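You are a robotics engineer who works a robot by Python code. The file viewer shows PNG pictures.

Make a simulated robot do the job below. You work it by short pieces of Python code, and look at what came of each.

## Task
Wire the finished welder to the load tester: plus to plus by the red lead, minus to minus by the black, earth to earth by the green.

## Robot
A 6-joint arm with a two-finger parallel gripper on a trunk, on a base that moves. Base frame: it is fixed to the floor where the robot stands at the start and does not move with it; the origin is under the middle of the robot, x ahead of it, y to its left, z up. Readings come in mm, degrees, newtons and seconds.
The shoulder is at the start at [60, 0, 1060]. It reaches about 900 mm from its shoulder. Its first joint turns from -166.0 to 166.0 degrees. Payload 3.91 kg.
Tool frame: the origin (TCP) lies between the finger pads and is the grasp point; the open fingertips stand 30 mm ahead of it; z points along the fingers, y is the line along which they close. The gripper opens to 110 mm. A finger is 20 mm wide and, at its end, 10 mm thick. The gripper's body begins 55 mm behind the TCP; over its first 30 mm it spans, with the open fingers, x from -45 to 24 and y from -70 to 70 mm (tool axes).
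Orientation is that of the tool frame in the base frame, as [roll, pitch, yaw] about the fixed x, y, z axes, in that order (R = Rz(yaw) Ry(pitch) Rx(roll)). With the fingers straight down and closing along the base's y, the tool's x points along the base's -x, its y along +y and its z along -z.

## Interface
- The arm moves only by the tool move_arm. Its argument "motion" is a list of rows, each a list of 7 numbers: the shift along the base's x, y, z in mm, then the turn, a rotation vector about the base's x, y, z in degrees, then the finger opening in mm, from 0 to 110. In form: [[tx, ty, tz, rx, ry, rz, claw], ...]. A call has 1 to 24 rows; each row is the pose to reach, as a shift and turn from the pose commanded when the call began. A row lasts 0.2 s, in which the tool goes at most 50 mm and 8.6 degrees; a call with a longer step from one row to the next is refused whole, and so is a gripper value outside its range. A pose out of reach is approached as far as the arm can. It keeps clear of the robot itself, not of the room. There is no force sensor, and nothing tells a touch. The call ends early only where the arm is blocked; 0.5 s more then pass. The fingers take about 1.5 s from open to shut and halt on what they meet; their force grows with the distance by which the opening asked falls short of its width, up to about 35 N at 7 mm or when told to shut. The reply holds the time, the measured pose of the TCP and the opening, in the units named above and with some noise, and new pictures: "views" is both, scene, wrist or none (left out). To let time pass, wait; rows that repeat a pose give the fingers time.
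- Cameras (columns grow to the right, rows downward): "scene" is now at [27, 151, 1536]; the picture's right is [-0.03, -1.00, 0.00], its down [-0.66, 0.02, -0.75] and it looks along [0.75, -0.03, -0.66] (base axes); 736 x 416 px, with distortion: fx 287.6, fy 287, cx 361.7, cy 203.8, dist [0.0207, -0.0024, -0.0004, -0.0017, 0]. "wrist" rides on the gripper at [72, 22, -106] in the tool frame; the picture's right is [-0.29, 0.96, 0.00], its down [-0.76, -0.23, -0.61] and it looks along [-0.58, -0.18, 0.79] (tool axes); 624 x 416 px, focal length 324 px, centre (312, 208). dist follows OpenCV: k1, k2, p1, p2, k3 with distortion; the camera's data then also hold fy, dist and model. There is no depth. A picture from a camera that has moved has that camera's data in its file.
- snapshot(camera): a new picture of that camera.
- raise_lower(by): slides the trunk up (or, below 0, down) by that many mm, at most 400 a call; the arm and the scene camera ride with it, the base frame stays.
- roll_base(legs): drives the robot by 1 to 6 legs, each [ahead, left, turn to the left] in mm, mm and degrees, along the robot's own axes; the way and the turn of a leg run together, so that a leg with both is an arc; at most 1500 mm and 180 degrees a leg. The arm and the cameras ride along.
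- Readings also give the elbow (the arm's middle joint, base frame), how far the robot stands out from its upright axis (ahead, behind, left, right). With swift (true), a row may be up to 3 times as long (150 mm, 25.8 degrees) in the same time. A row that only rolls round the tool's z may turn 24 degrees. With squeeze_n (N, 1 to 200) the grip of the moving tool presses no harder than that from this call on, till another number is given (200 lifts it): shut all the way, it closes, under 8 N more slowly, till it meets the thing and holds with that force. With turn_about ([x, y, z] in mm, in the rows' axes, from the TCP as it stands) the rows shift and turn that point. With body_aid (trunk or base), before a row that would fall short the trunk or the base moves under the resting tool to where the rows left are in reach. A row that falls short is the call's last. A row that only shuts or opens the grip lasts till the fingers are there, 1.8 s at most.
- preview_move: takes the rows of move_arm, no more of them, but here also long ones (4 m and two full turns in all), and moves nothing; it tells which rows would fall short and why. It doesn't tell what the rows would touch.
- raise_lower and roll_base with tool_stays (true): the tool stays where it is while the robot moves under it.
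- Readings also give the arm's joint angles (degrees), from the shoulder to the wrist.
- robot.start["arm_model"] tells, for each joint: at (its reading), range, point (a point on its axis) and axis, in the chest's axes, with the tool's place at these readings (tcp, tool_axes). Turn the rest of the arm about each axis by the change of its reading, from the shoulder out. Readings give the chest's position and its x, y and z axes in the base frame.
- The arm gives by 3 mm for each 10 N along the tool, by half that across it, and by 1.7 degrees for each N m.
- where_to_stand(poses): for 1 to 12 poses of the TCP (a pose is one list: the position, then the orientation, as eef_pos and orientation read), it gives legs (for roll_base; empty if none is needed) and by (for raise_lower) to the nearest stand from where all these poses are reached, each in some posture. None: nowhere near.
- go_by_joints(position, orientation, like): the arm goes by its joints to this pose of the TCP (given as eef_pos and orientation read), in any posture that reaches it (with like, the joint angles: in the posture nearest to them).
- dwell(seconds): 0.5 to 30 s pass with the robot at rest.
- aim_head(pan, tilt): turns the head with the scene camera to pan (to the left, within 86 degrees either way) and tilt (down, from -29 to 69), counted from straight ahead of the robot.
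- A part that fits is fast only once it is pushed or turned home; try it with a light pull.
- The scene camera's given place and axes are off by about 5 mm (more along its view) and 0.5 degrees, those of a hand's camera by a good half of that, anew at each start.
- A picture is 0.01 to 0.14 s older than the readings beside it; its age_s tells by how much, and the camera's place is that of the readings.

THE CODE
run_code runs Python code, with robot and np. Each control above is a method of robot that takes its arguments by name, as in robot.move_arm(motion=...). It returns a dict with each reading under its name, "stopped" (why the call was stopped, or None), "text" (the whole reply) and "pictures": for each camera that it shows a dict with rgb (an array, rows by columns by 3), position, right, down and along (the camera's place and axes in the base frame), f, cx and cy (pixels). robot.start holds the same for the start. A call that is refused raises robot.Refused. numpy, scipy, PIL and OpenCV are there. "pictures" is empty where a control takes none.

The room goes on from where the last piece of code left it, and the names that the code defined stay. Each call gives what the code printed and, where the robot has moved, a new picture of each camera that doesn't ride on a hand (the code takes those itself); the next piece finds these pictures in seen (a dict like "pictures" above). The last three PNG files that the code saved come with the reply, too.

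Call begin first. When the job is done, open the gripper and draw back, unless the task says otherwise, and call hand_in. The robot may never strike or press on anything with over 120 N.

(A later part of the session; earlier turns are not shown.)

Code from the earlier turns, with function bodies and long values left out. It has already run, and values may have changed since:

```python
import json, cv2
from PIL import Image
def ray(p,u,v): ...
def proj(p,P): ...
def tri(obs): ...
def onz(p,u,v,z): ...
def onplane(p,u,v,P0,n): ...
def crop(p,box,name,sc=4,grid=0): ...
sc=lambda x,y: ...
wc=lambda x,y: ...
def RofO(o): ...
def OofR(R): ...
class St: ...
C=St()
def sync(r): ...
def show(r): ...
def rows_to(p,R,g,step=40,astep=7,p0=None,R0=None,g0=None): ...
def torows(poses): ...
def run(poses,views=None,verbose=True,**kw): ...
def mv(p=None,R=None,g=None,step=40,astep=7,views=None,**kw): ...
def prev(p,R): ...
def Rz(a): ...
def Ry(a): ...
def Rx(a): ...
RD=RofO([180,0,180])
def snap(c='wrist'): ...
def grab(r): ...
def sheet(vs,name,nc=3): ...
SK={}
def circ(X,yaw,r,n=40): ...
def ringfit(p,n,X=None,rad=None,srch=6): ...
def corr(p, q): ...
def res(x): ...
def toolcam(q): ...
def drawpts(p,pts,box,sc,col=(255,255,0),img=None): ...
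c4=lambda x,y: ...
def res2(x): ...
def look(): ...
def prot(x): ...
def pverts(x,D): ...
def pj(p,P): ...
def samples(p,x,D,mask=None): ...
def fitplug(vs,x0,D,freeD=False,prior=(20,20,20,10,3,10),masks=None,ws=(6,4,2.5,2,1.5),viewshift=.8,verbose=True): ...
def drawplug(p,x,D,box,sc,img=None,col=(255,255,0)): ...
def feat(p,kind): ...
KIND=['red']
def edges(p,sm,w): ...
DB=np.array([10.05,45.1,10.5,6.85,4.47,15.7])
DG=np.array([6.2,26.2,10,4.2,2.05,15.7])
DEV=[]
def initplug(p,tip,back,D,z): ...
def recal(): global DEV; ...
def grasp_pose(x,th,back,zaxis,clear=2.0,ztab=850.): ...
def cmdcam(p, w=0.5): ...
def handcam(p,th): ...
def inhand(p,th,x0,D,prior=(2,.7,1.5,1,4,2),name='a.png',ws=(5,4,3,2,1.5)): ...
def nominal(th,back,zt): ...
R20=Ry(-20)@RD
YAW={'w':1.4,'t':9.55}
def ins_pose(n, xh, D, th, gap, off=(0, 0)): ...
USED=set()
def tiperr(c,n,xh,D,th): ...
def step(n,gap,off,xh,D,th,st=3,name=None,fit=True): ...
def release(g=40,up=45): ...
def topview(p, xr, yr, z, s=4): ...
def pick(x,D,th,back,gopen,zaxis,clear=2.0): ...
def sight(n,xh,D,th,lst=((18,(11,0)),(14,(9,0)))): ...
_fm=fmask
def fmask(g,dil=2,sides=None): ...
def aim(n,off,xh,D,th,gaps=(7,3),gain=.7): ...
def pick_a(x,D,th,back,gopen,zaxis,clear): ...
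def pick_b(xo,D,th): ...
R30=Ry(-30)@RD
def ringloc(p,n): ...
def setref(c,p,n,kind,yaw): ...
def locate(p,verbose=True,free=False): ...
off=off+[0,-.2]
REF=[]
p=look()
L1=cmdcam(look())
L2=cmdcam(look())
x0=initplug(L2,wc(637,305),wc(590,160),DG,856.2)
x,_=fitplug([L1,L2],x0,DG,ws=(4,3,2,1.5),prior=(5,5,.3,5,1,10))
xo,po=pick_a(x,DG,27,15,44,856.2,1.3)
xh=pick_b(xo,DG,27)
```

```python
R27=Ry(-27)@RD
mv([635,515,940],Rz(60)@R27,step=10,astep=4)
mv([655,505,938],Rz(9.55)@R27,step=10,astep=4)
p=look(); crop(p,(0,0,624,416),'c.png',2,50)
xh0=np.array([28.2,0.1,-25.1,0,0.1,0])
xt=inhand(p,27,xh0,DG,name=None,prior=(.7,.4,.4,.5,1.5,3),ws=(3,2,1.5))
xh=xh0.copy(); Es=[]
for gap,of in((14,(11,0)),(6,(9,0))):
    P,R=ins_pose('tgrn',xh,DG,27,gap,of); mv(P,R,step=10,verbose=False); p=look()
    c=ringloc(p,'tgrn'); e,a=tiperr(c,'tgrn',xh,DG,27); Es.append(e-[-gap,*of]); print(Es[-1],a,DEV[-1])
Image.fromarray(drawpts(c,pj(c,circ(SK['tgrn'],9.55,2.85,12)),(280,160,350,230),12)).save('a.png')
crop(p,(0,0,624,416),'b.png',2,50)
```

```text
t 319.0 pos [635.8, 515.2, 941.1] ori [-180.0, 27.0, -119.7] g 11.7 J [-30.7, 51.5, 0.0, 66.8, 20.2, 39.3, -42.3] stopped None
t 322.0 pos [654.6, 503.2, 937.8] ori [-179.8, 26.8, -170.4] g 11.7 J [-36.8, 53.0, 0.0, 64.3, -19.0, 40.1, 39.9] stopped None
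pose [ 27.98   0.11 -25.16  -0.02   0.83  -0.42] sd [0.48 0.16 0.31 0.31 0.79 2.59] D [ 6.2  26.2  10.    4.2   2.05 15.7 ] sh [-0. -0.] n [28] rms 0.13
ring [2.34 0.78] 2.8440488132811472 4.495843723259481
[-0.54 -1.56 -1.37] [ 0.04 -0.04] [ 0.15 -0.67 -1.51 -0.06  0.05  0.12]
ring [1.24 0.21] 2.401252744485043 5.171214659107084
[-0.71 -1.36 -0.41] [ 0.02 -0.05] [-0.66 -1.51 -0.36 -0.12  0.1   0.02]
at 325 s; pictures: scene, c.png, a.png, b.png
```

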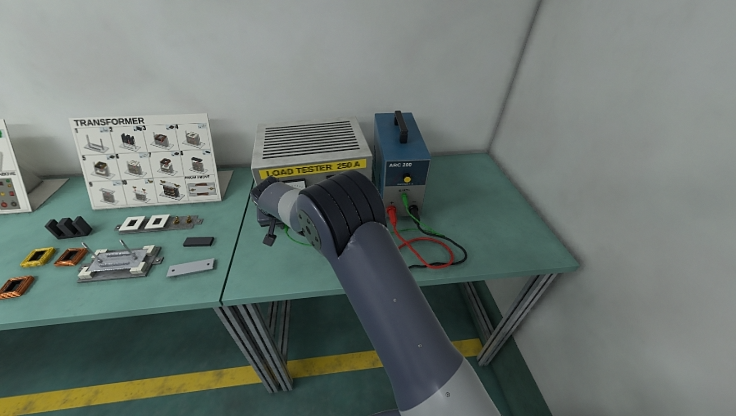

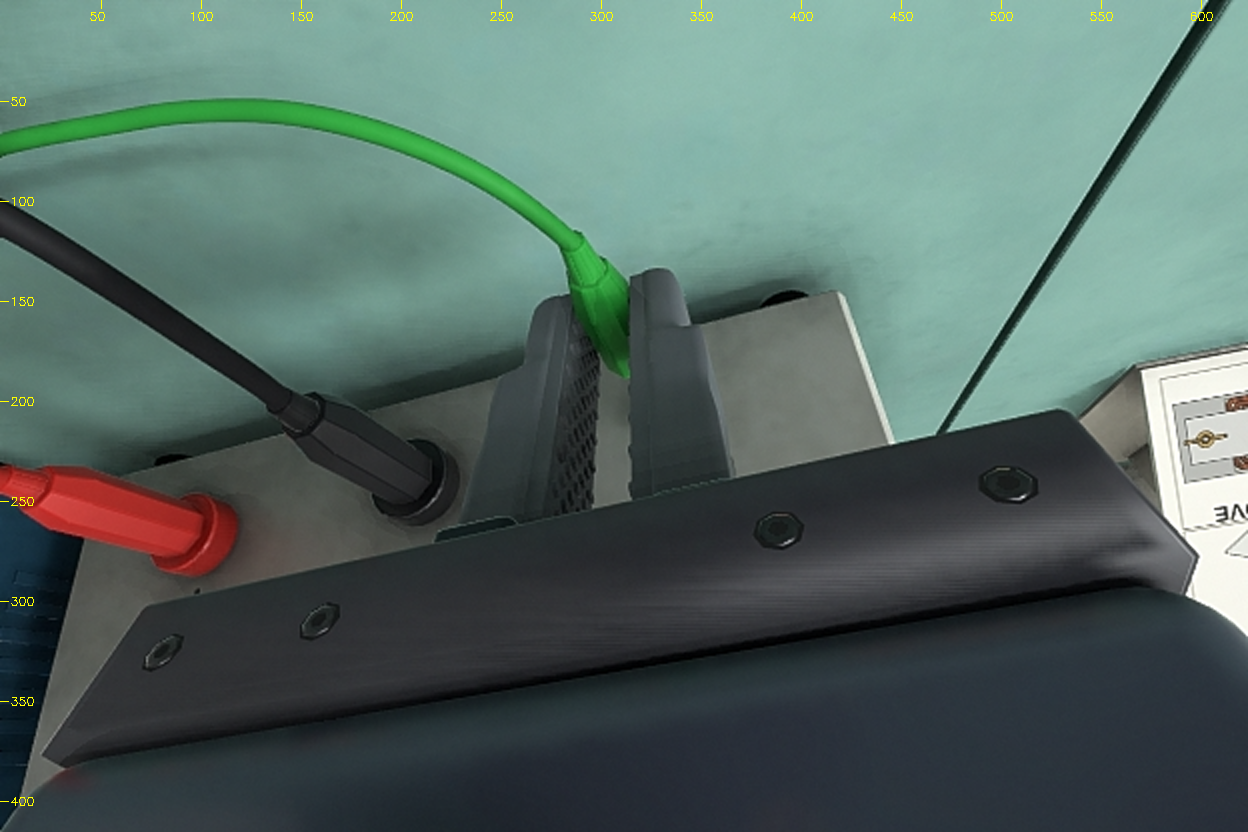

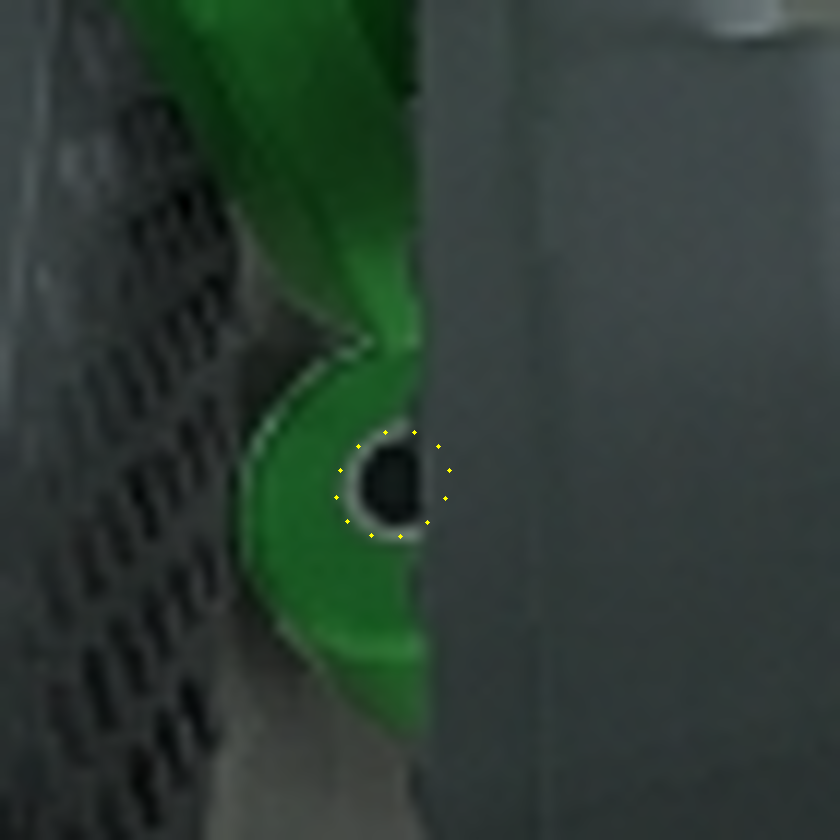

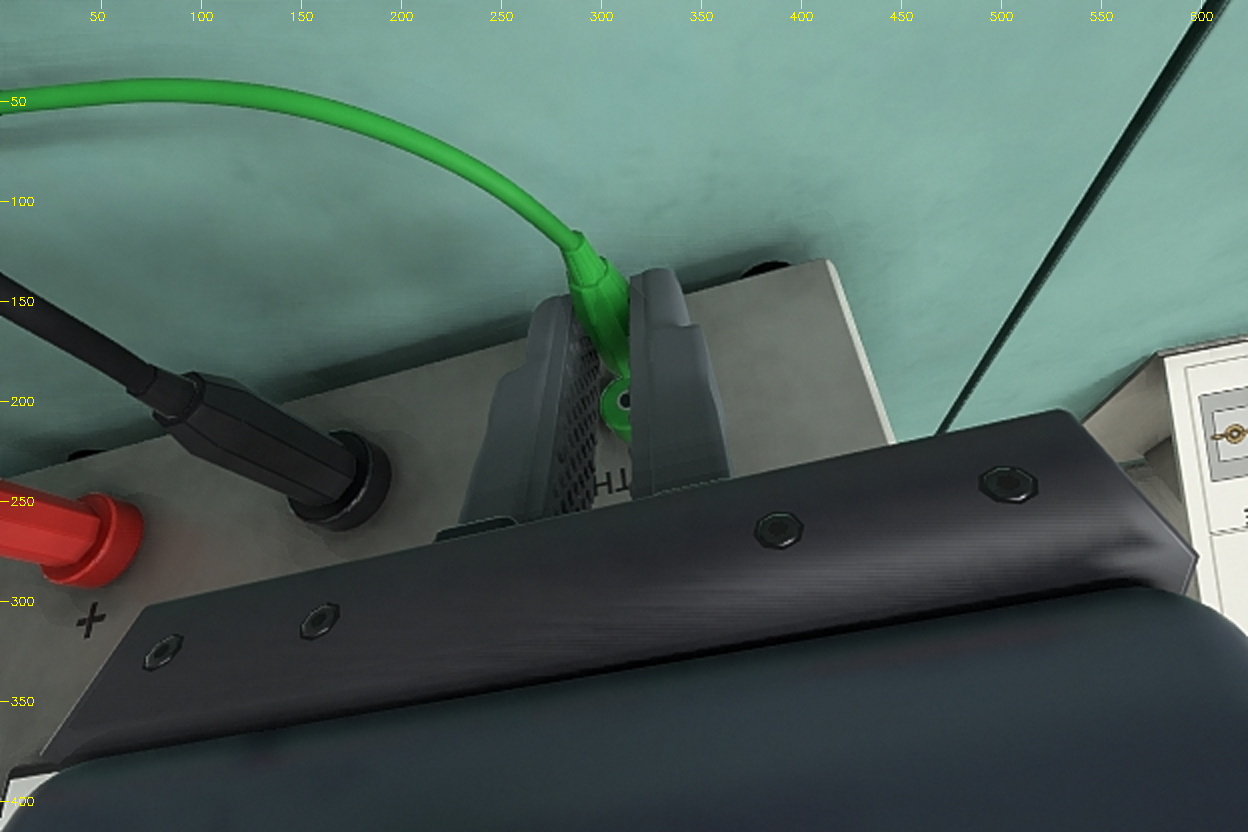

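```python
gap,of=6,(12,0.5)
P,R=ins_pose('tgrn',xh,DG,27,gap,of); mv(P,R,step=10,verbose=False); p=look()
c=ringloc(p,'tgrn'); e,a=tiperr(c,'tgrn',xh,DG,27); E=e-[-gap,*of]; print(E,a,DEV[-1])
Image.fromarray(drawpts(c,pj(c,circ(SK['tgrn'],9.55,2.85,12)),(280,160,350,230),12)).save('a.png')
setref(c,p,'tblk','blk',9.55); USED.add('tgrn')
Image.fromarray(drawplug(c,REF[0],DB,(40,160,220,290),6)).save('b.png')
off=aim('tgrn',-E[1:],xh,DG,27,gaps=(6,4,2.5))
```

```text
ring [2.37 0.31] 2.8254340778729334 7.051721475368782
[-1.04 -1.97 -0.25] [ 0.02 -0.03] [-0.91 -1.62  0.2  -0.07  0.1   0.05]
pose [755.17 418.51 904.89   8.68   0.77  -7.03] sd [0.38 0.37 0.27 0.69 0.47 0.91] D [10.05 45.1  10.5   6.85  4.47 15.7 ] sh [-0.  0.] n [58] rms 0.33
aim 6 [-7.23  1.57  0.36] [ 0.02 -0.02] [1.97 0.25]
aim 4 [-5.14 -0.02 -0.04] [ 0.04 -0.01] [ 0.87 -0.01]
aim 2.5 [-3.5  -0.14 -0.17] [ 0.04 -0.01] [0.89 0.02]
at 329 s; pictures: scene, a.png, b.png
```

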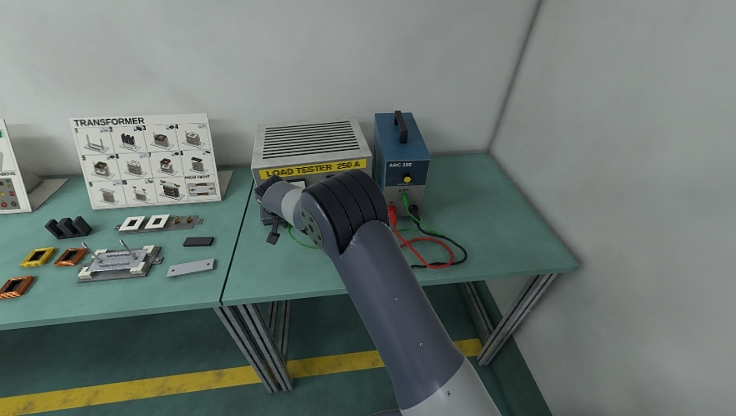

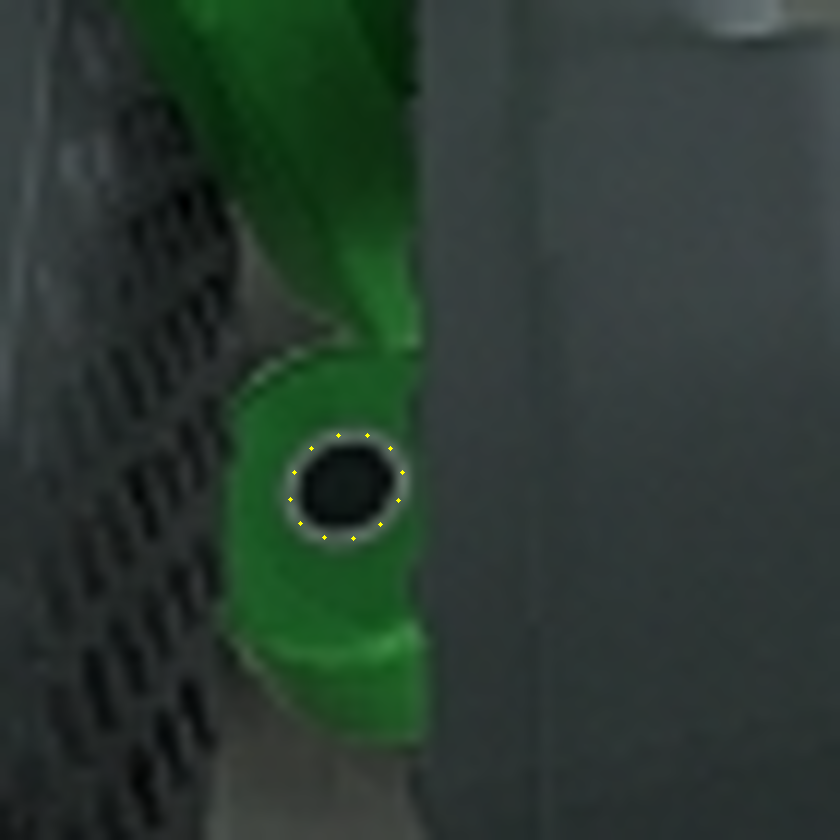

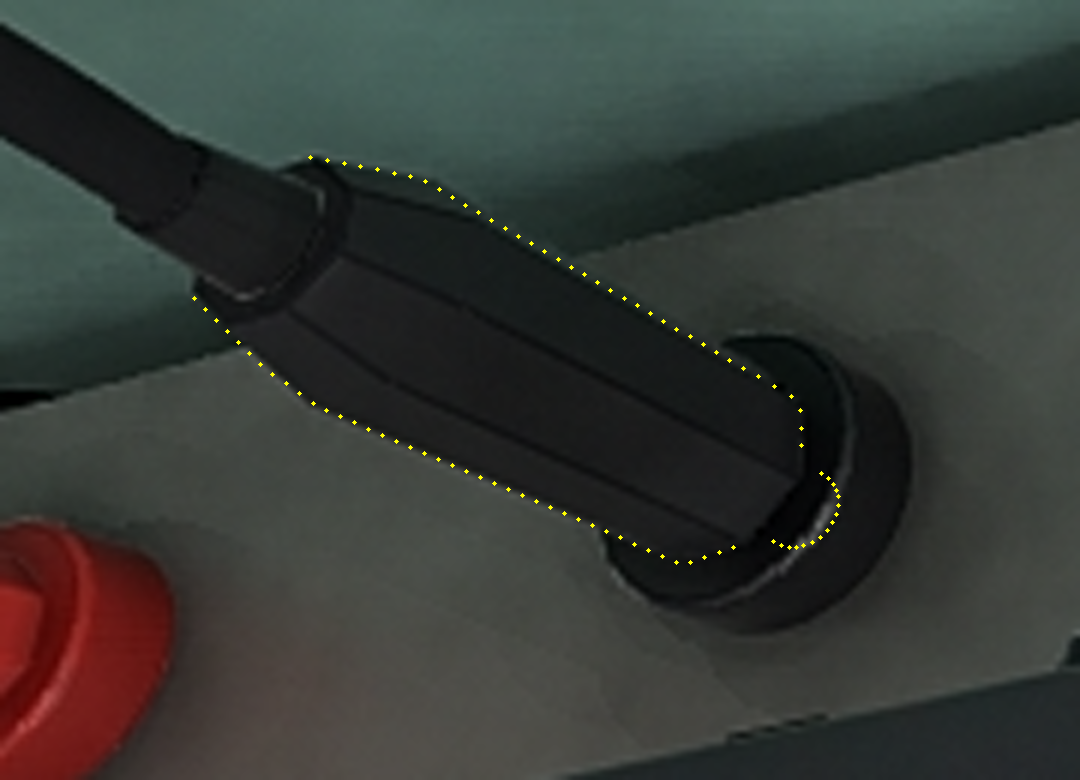

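```python
off=off+[0.2,0]
for g_,nm in((0.5,'a.png'),(-2,None),(-4,None),(-6,'b.png')):
    p=step('tgrn',g_,off,xh,DG,27,2,name=nm)
    if DEV[-1][0]<-3.2: print('lag'); break
```

```text
gap 0.5 tip [-1.46 -0.07  0.33] ang [0.05 1.16] dev [-0.38 -1.46 -0.46 -0.08  0.02  0.11] g 11.7 slip [-0.11 -0.01  1.17]
gap -2 tip [0.71 0.14 0.19] ang [-0.03  1.13] dev [ 0.11 -0.93 -0.36 -0.05  0.02  0.09] g 11.7 slip [-0.35 -0.02  1.09]
gap -4 tip [2.46 0.54 0.39] ang [-0.16  0.57] dev [-1.07 -0.91  0.16  0.04 -0.25  0.08] g 11.7 slip [-0.56 -0.26  0.39]
gap -6 tip [3.91 0.67 0.61] ang [-0.08  0.51] dev [-0.54  0.07  1.07  0.08  0.03  0.13] g 11.7 slip [-0.48 -0.23  0.52]
at 334 s; pictures: scene, a.png, b.png
```

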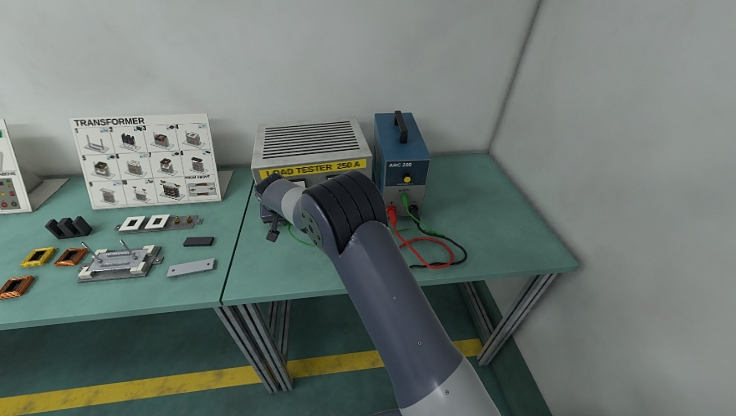

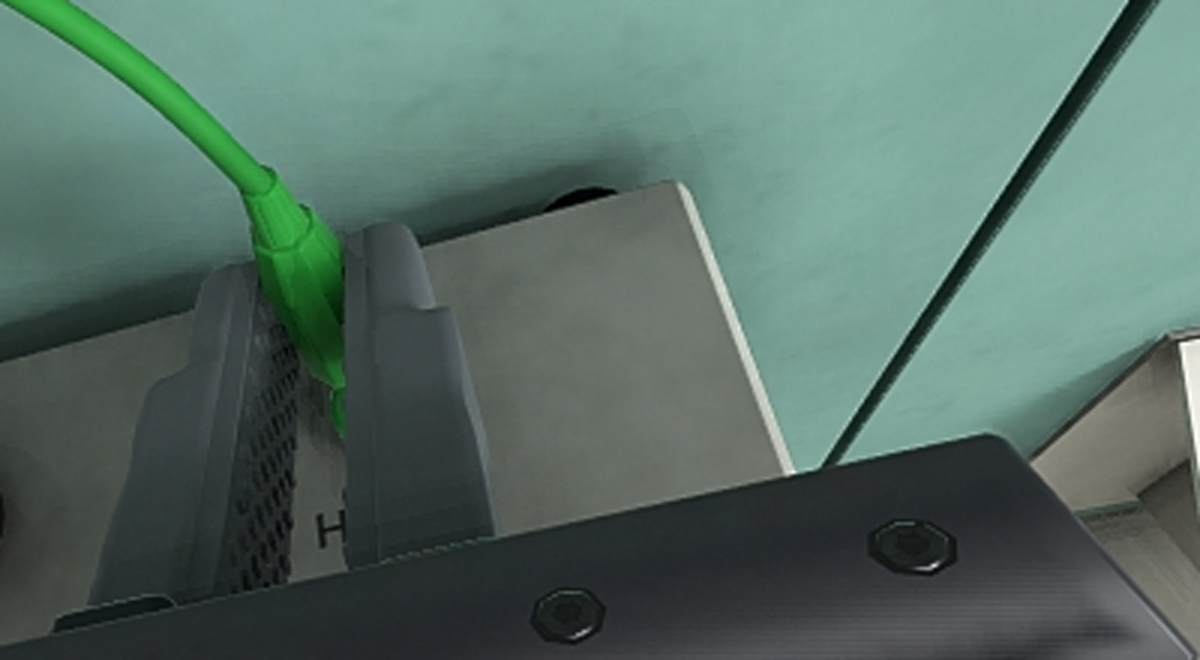

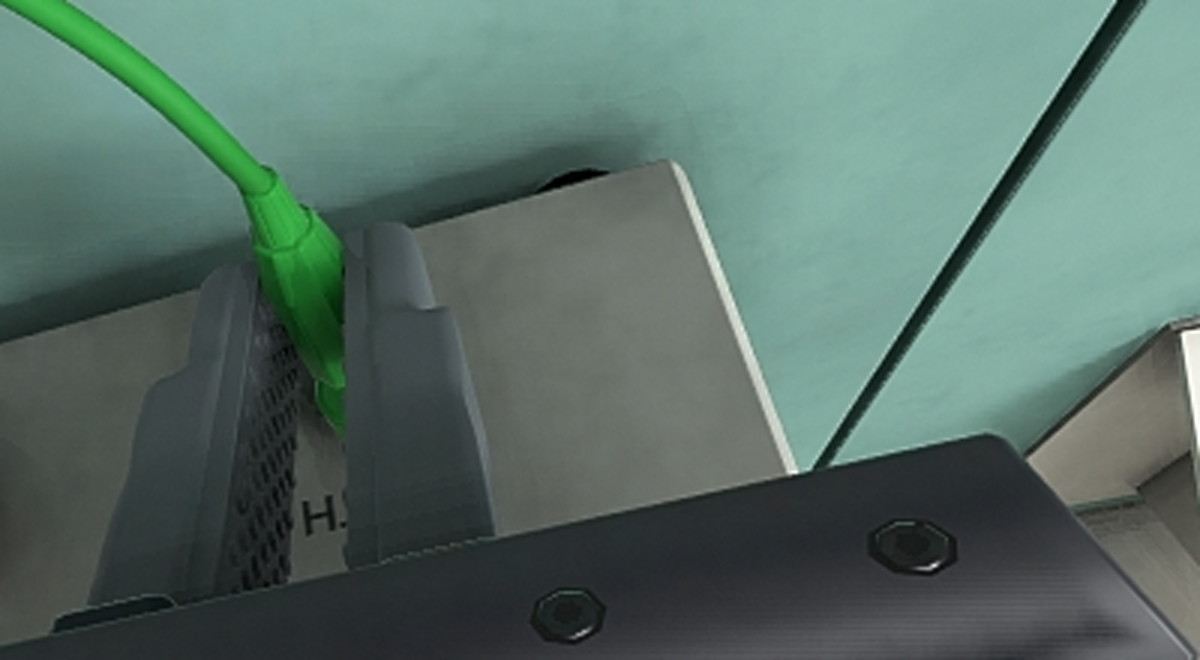

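```python
off=off+[0.3,0.5]
for g_ in(-9,-12,-15,-17,-19,-20.5,-22,-23,-16.5,-15,-21.5,-16.8):
    p=step('tgrn',g_,off,xh,DG,27,2,name='a.png')
    if DEV[-1][0]<-8: print('lag'); break
```

```text
gap -9 tip [ 6.9   0.31 -0.23] ang [-0.41 -0.53] dev [-0.47 -0.74 -0.06 -0.07 -0.03  0.05] g 11.7 slip [-0.92 -0.5  -0.54]
gap -12 tip [ 8.68  0.28 -0.17] ang [-0.18 -0.57] dev [-1.57 -0.84  0.54 -0.13  0.32  0.13] g 11.7 slip [-0.74 -0.48 -0.21]
gap -15 tip [10.23  0.12 -0.23] ang [-0.13 -0.66] dev [-3.25 -1.05  0.35 -0.1   0.46  0.2 ] g 11.7 slip [-0.49 -0.51 -0.18]
gap -17 tip [12.5   0.46  0.46] ang [-0.08  0.24] dev [-2.92 -0.82  0.02 -0.14  0.44  0.19] g 11.7 slip [-0.59 -0.16  0.67]
gap -19 tip [14.29  0.53  0.86] ang [-0.07  0.84] dev [-3.42 -0.76  1.15 -0.03  0.41  0.27] g 11.7 slip [-0.31 -0.08  1.25]
gap -20.5 tip [14.8   0.4   0.54] ang [-0.06  0.48] dev [-4.21 -0.78  0.13 -0.06  0.42  0.26] g 11.7 slip [-0.3  -0.2   0.89]
gap -22 tip [14.68  0.4   0.61] ang [-0.28  0.24] dev [-5.47 -1.3   0.19 -0.26  0.67  0.05] g 11.7 slip [-0.55 -0.06  1.  ]
gap -23 tip [14.82  0.37  0.63] ang [-0.18  0.29] dev [-6.42 -1.49  0.18 -0.28  0.68  0.03] g 11.7 slip [-0.49  0.    1.05]
gap -16.5 tip [14.41  0.64  0.83] ang [-0.13  0.89] dev [-0.71 -0.16  0.16 -0.09  0.14  0.13] g 11.7 slip [-0.61 -0.03  1.02]
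gap -15 tip [14.72  0.45  0.78] ang [-0.04  1.35] dev [ 1.09  0.09 -0.08 -0.12 -0.07  0.15] g 11.7 slip [-0.41  0.01  1.28]
gap -21.5 tip [14.48  0.57  0.62] ang [-0.22  0.13] dev [-4.83 -0.96  0.8  -0.3   0.66 -0.02] g 11.7 slip [-0.59 -0.05  0.88]
gap -16.8 tip [14.91  0.43  0.81] ang [-0.04  1.43] dev [-0.69 -0.85  0.04 -0.01  0.12  0.15] g 11.7 slip [-0.38  0.06  1.53]
at 347 s; pictures: scene, a.png
```

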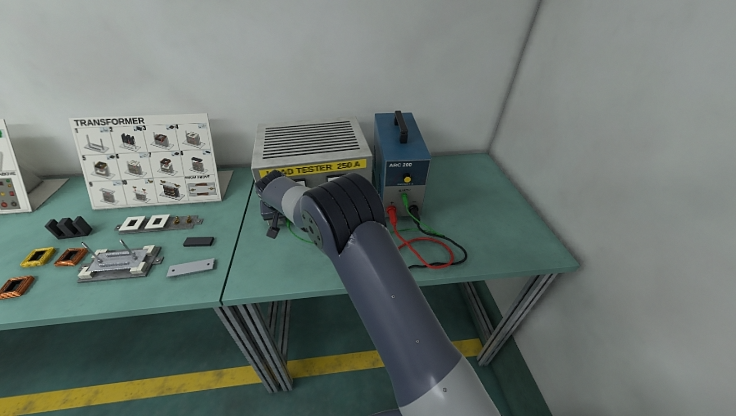

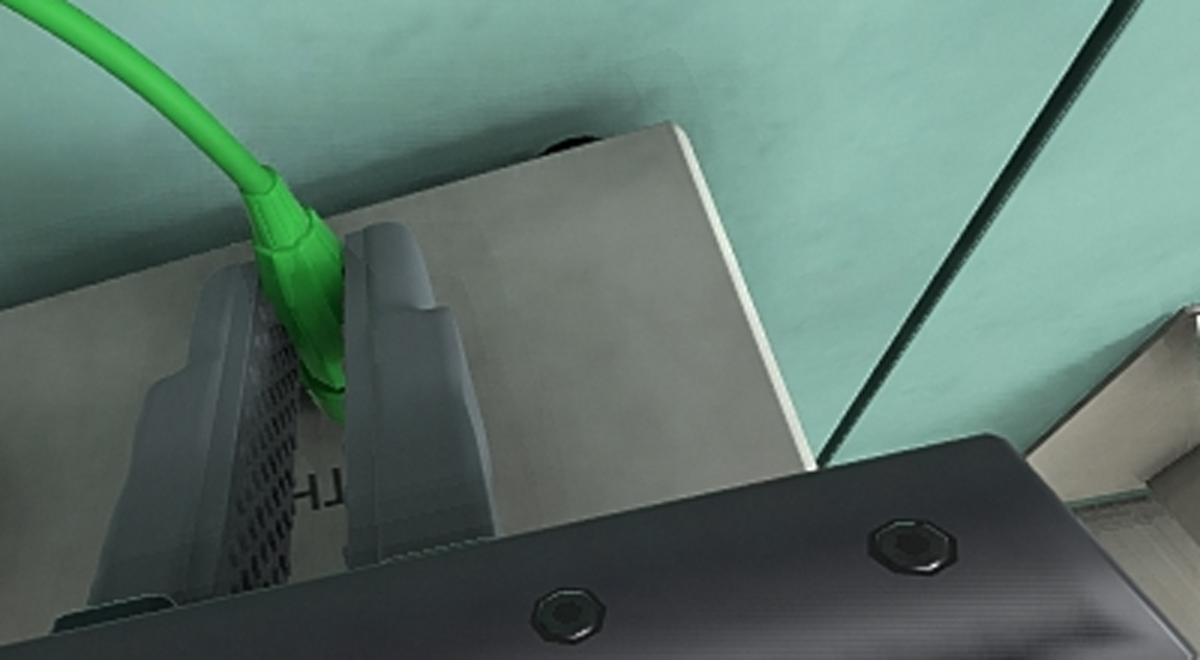

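```python
REF=[]
mv(g=30,verbose=False); robot.dwell(seconds=.5)
mv(C.p+[-25,-3,40],step=10)
mv([650,520,975],Rz(40)@Ry(-15)@RD,g=90)
print(prev([640,575,965],Rz(-50)@Ry(-10)@RD))
mv([650,505,965],Rz(75)@Ry(-10)@RD,g=110)
p=cmdcam(look()); crop(p,(0,0,624,416),'a.png',2,50)
uv=pj(p,SK['tgrn'])[0].astype(int); print(uv); crop(p,(max(0,uv[0]-50),max(0,uv[1]-70),uv[0]+90,uv[1]+50),'b.png',7)
```

```text
t 350.1 pos [686.9, 509.7, 969.5] ori [-180.0, 26.7, -170.7] g 29.8 J [-35.4, 54.7, 0.0, 55.0, -15.9, 47.1, 34.9] stopped None
t 351.5 pos [650.3, 517.6, 974.1] ori [180.0, 14.8, -139.7] g 90.1 J [-33.9, 54.3, 0.0, 51.9, 1.8, 59.1, -6.6] stopped None
every row is in reach
t 353.0 pos [651.4, 503.3, 964.8] ori [179.9, 9.8, -104.9] g 110.2 J [-30.9, 57.9, 0.0, 46.1, 7.3, 69.0, -46.1] stopped None
[199 195]
at 354 s; pictures: scene, a.png, b.png
```

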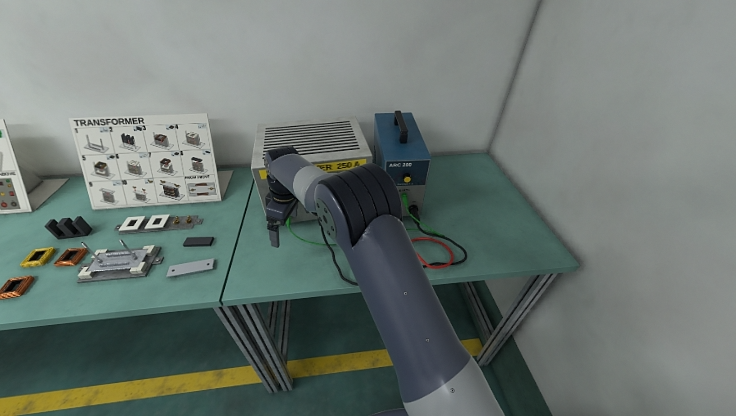

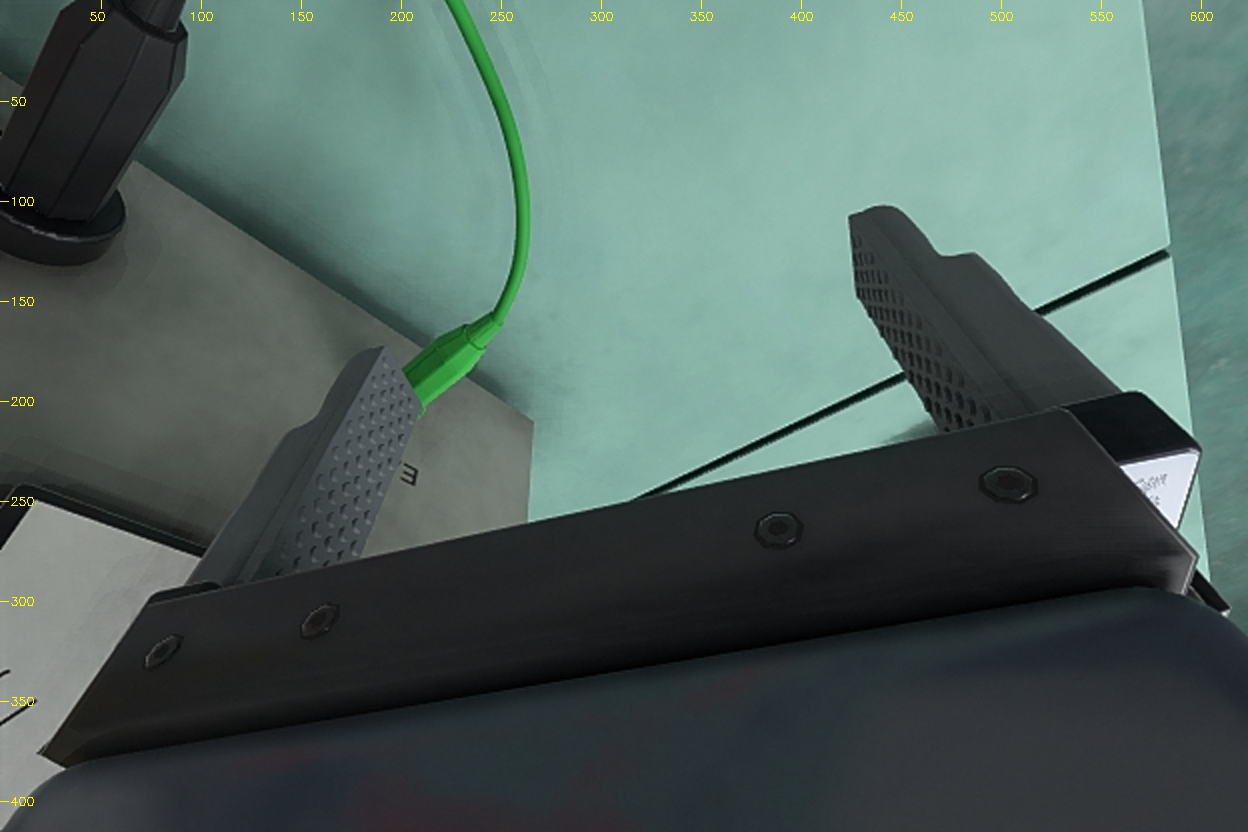

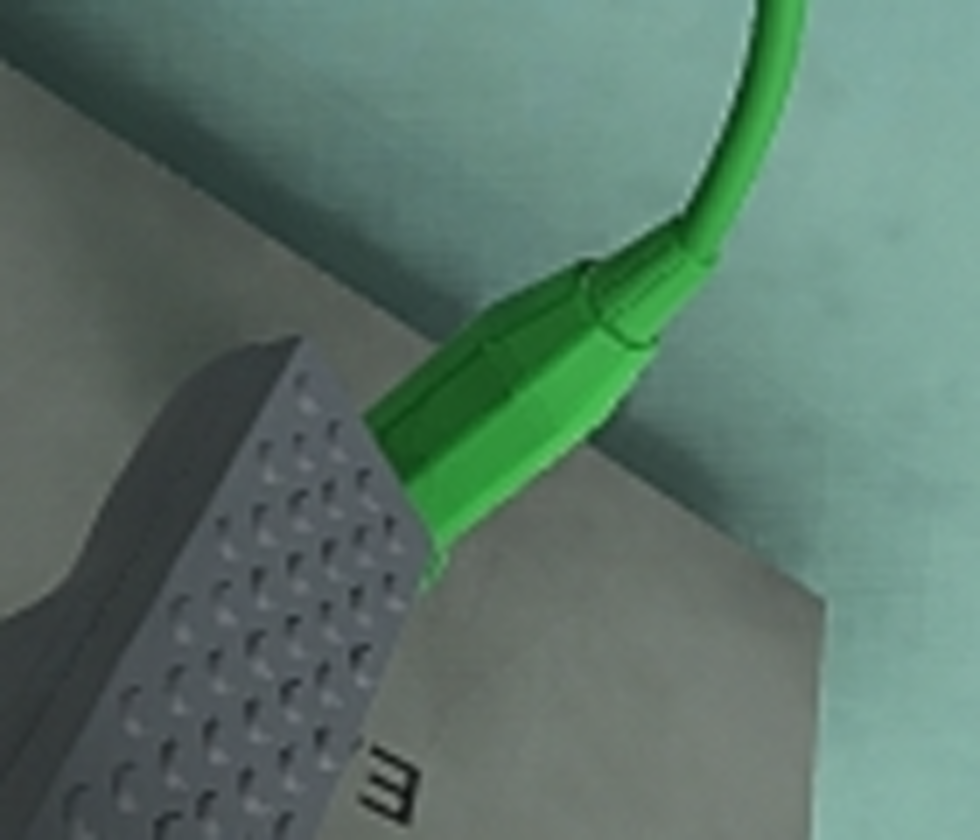

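```python
mv([640,520,975],g=10); robot.dwell(seconds=1)
p=cmdcam(look())
def zoom(p,n,w=60):
    u,v=pj(p,SK[n]+Rz(YAW[n[0]])@[-15,0,0])[0]
    M=np.array([[4,0,4*(w-u)],[0,4,4*(w-v)]],float)
    a=cv2.warpAffine(p['rgb'],M,(8*w,8*w),flags=cv2.INTER_CUBIC)[::-1,::-1].copy(); cv2.putText(a,n,(8,22),0,.7,(255,255,0),2); return a
Z=[zoom(p,'tgrn')]
def chk(p,n):
    KIND[0]=n[1:]; D=DG if 'grn' in n else DB
    x,_=fitplug([p],np.r_[SK[n],YAW[n[0]],0,0],D,prior=(3,.4,.4,1,1,5),masks=[_fm(p['g'],2,(-1,1))],viewshift=.01,ws=(3,2,1.5),verbose=False); print(n,Rz(-YAW[n[0]])@(x[:3]-SK[n]),x[3:5])
chk(p,'tgrn')
for n,P,R in(('tblk',[650,430,985],Rz(60)@Ry(-12)@RD),('tred',[660,330,990],Rz(60)@Ry(-12)@RD),('wred',[645,200,1020],Rz(55)@Ry(-12)@RD),('wblk',[645,130,1030],Rz(55)@Ry(-15)@RD)):
    mv(P,R,verbose=False); p=cmdcam(look()); Z.append(zoom(p,n)); chk(p,n)
mv([645,165,1040],Rz(55)@Ry(-20)@RD,verbose=False); p=cmdcam(look()); Z.append(zoom(p,'wgrn')); chk(p,'wgrn')
sheet(Z,'a.png')
```

```text
t 354.7 pos [640.9, 518.9, 974.8] ori [179.9, 10.0, -105.1] g 30.5 J [-32.6, 57.0, 0.0, 46.0, 7.3, 69.6, -44.1] stopped None
tgrn [-0.86  1.46  0.79] [ 9.   -0.99]
tblk [0.19 1.5  0.31] [10.42 -0.89]
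tred [-0.25  0.77  0.21] [ 9.58 -0.84]
wred [ 0.39 -0.51 -0.13] [2.29 0.04]
wblk [-0.34 -0.46 -0.13] [3.6  0.26]
wgrn [-1.04 -0.72 -0.07] [ 2.05 -0.04]
at 364 s; pictures: scene, a.png
```

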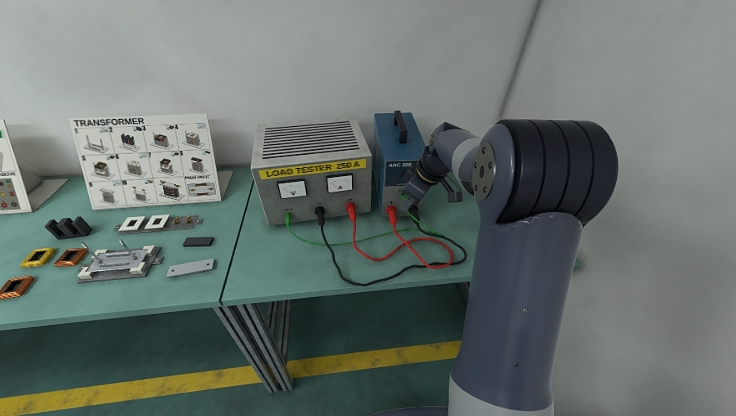

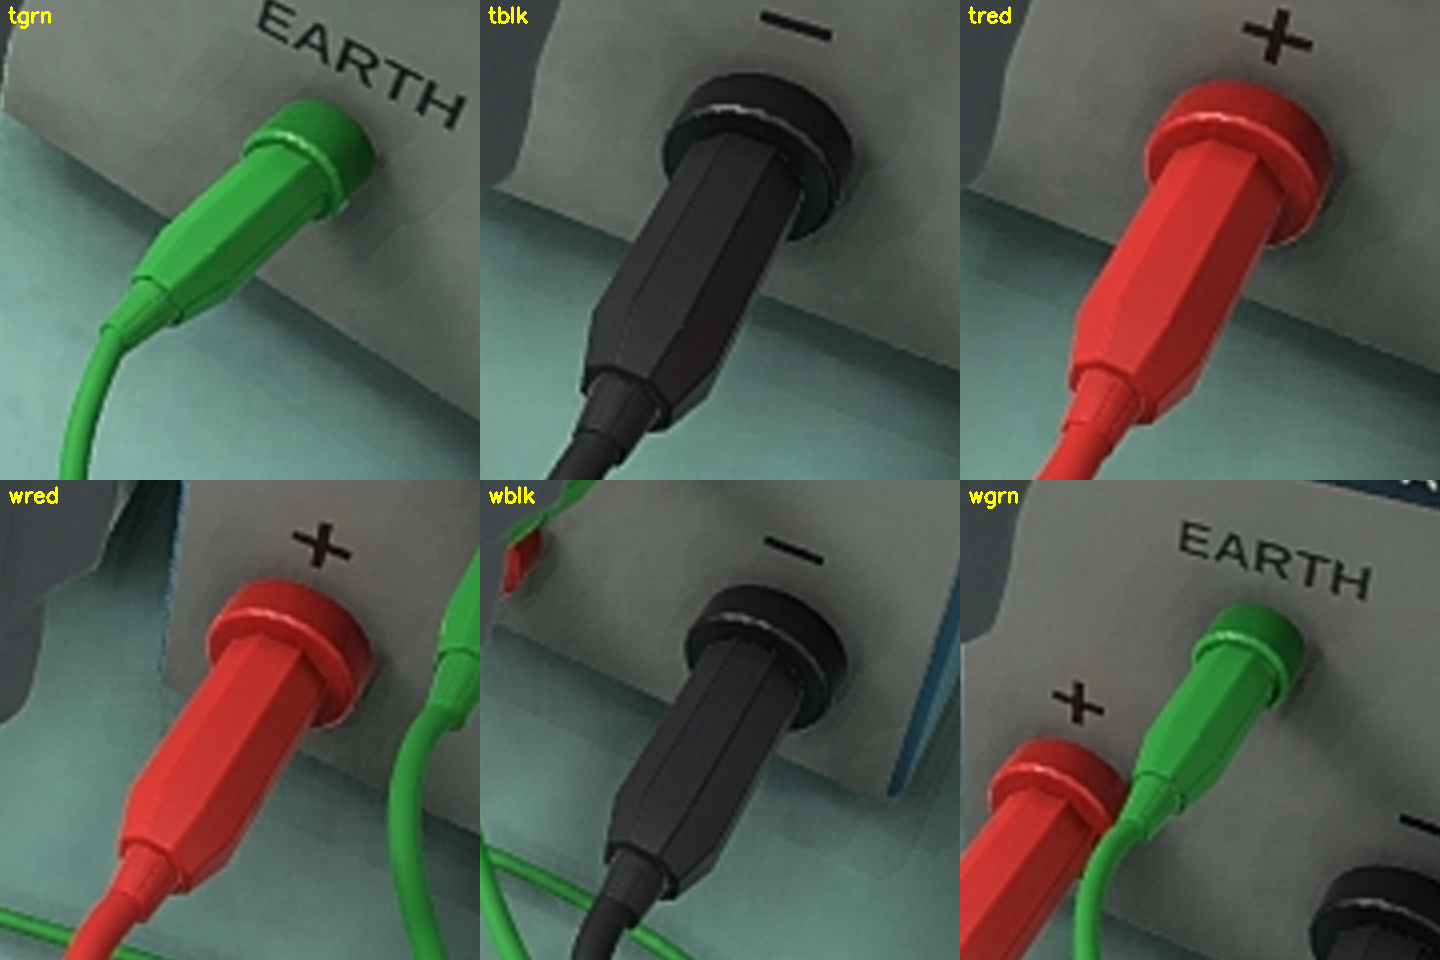

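```python
mv([560,100,1120],Rz(20)@Ry(-15)@RD,g=110)
mv([480,-40,1220],RD)
r=robot.dwell(seconds=5); show(r)
crop(snap('scene'),(220,100,540,320),'a.png',4)
```

```text
t 365.7 pos [559.6, 101.6, 1119.4] ori [-180.0, 15.0, -160.3] g 110.0 J [10.2, 16.4, 0.0, 85.7, 8.0, 64.9, -32.1] stopped None
t 367.8 pos [480.4, -41.1, 1221.4] ori [180.0, 0.1, -179.9] g 110.0 J [28.2, 16.1, 0.0, 67.4, 0.1, 96.3, -28.0] stopped None
t 372.8 pos [480.8, -41.1, 1221.1] ori [180.0, 0.1, -179.9] g 110.0 J [28.2, 16.2, 0.0, 67.4, 0.1, 96.2, -28.0] stopped None
at 373 s; pictures: scene, a.png
```

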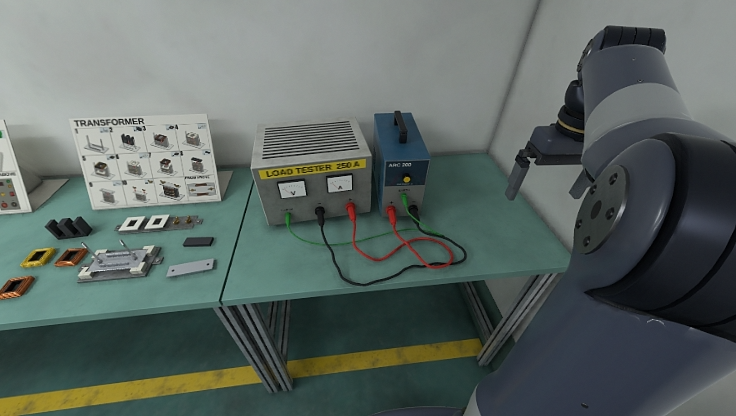

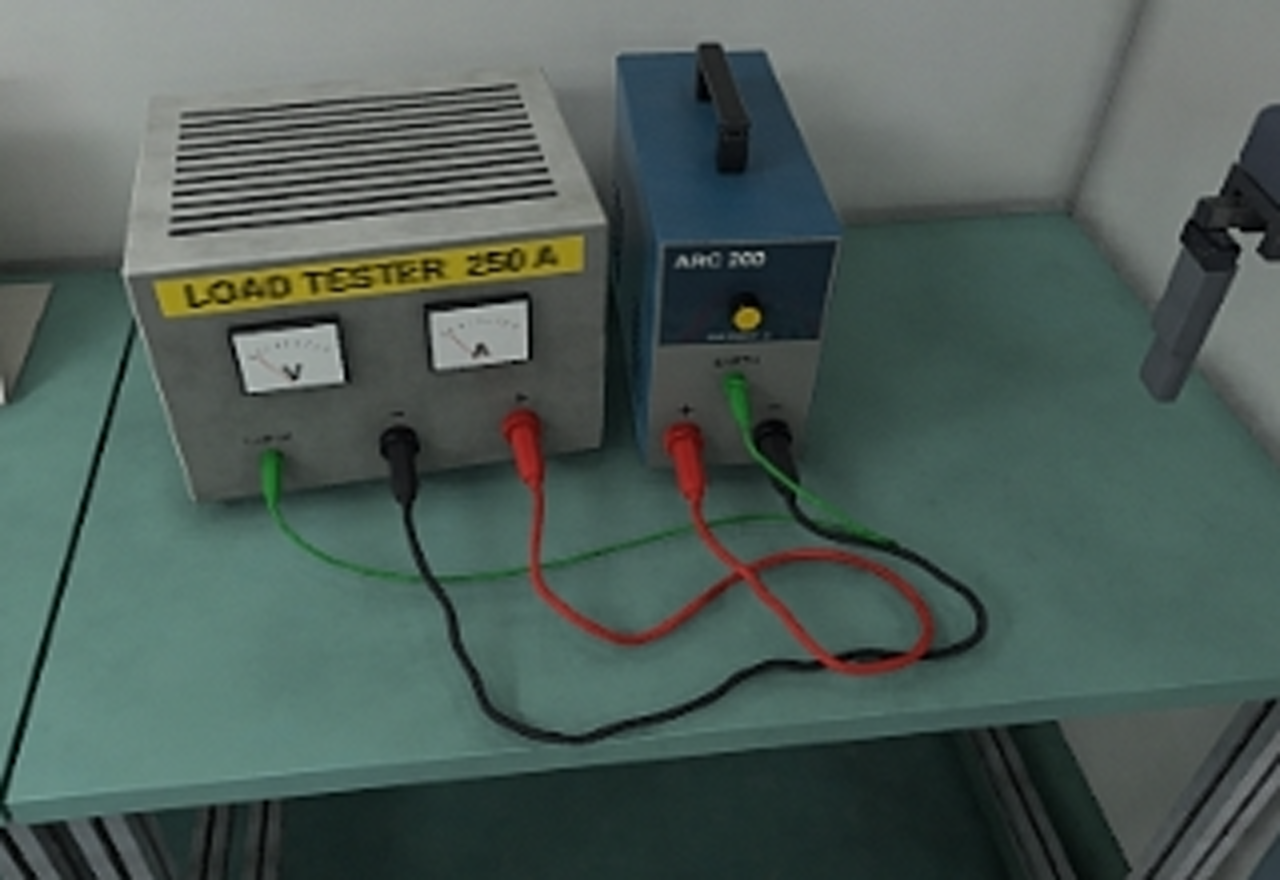

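Request:
hand_in()

```text
Handed in.
```

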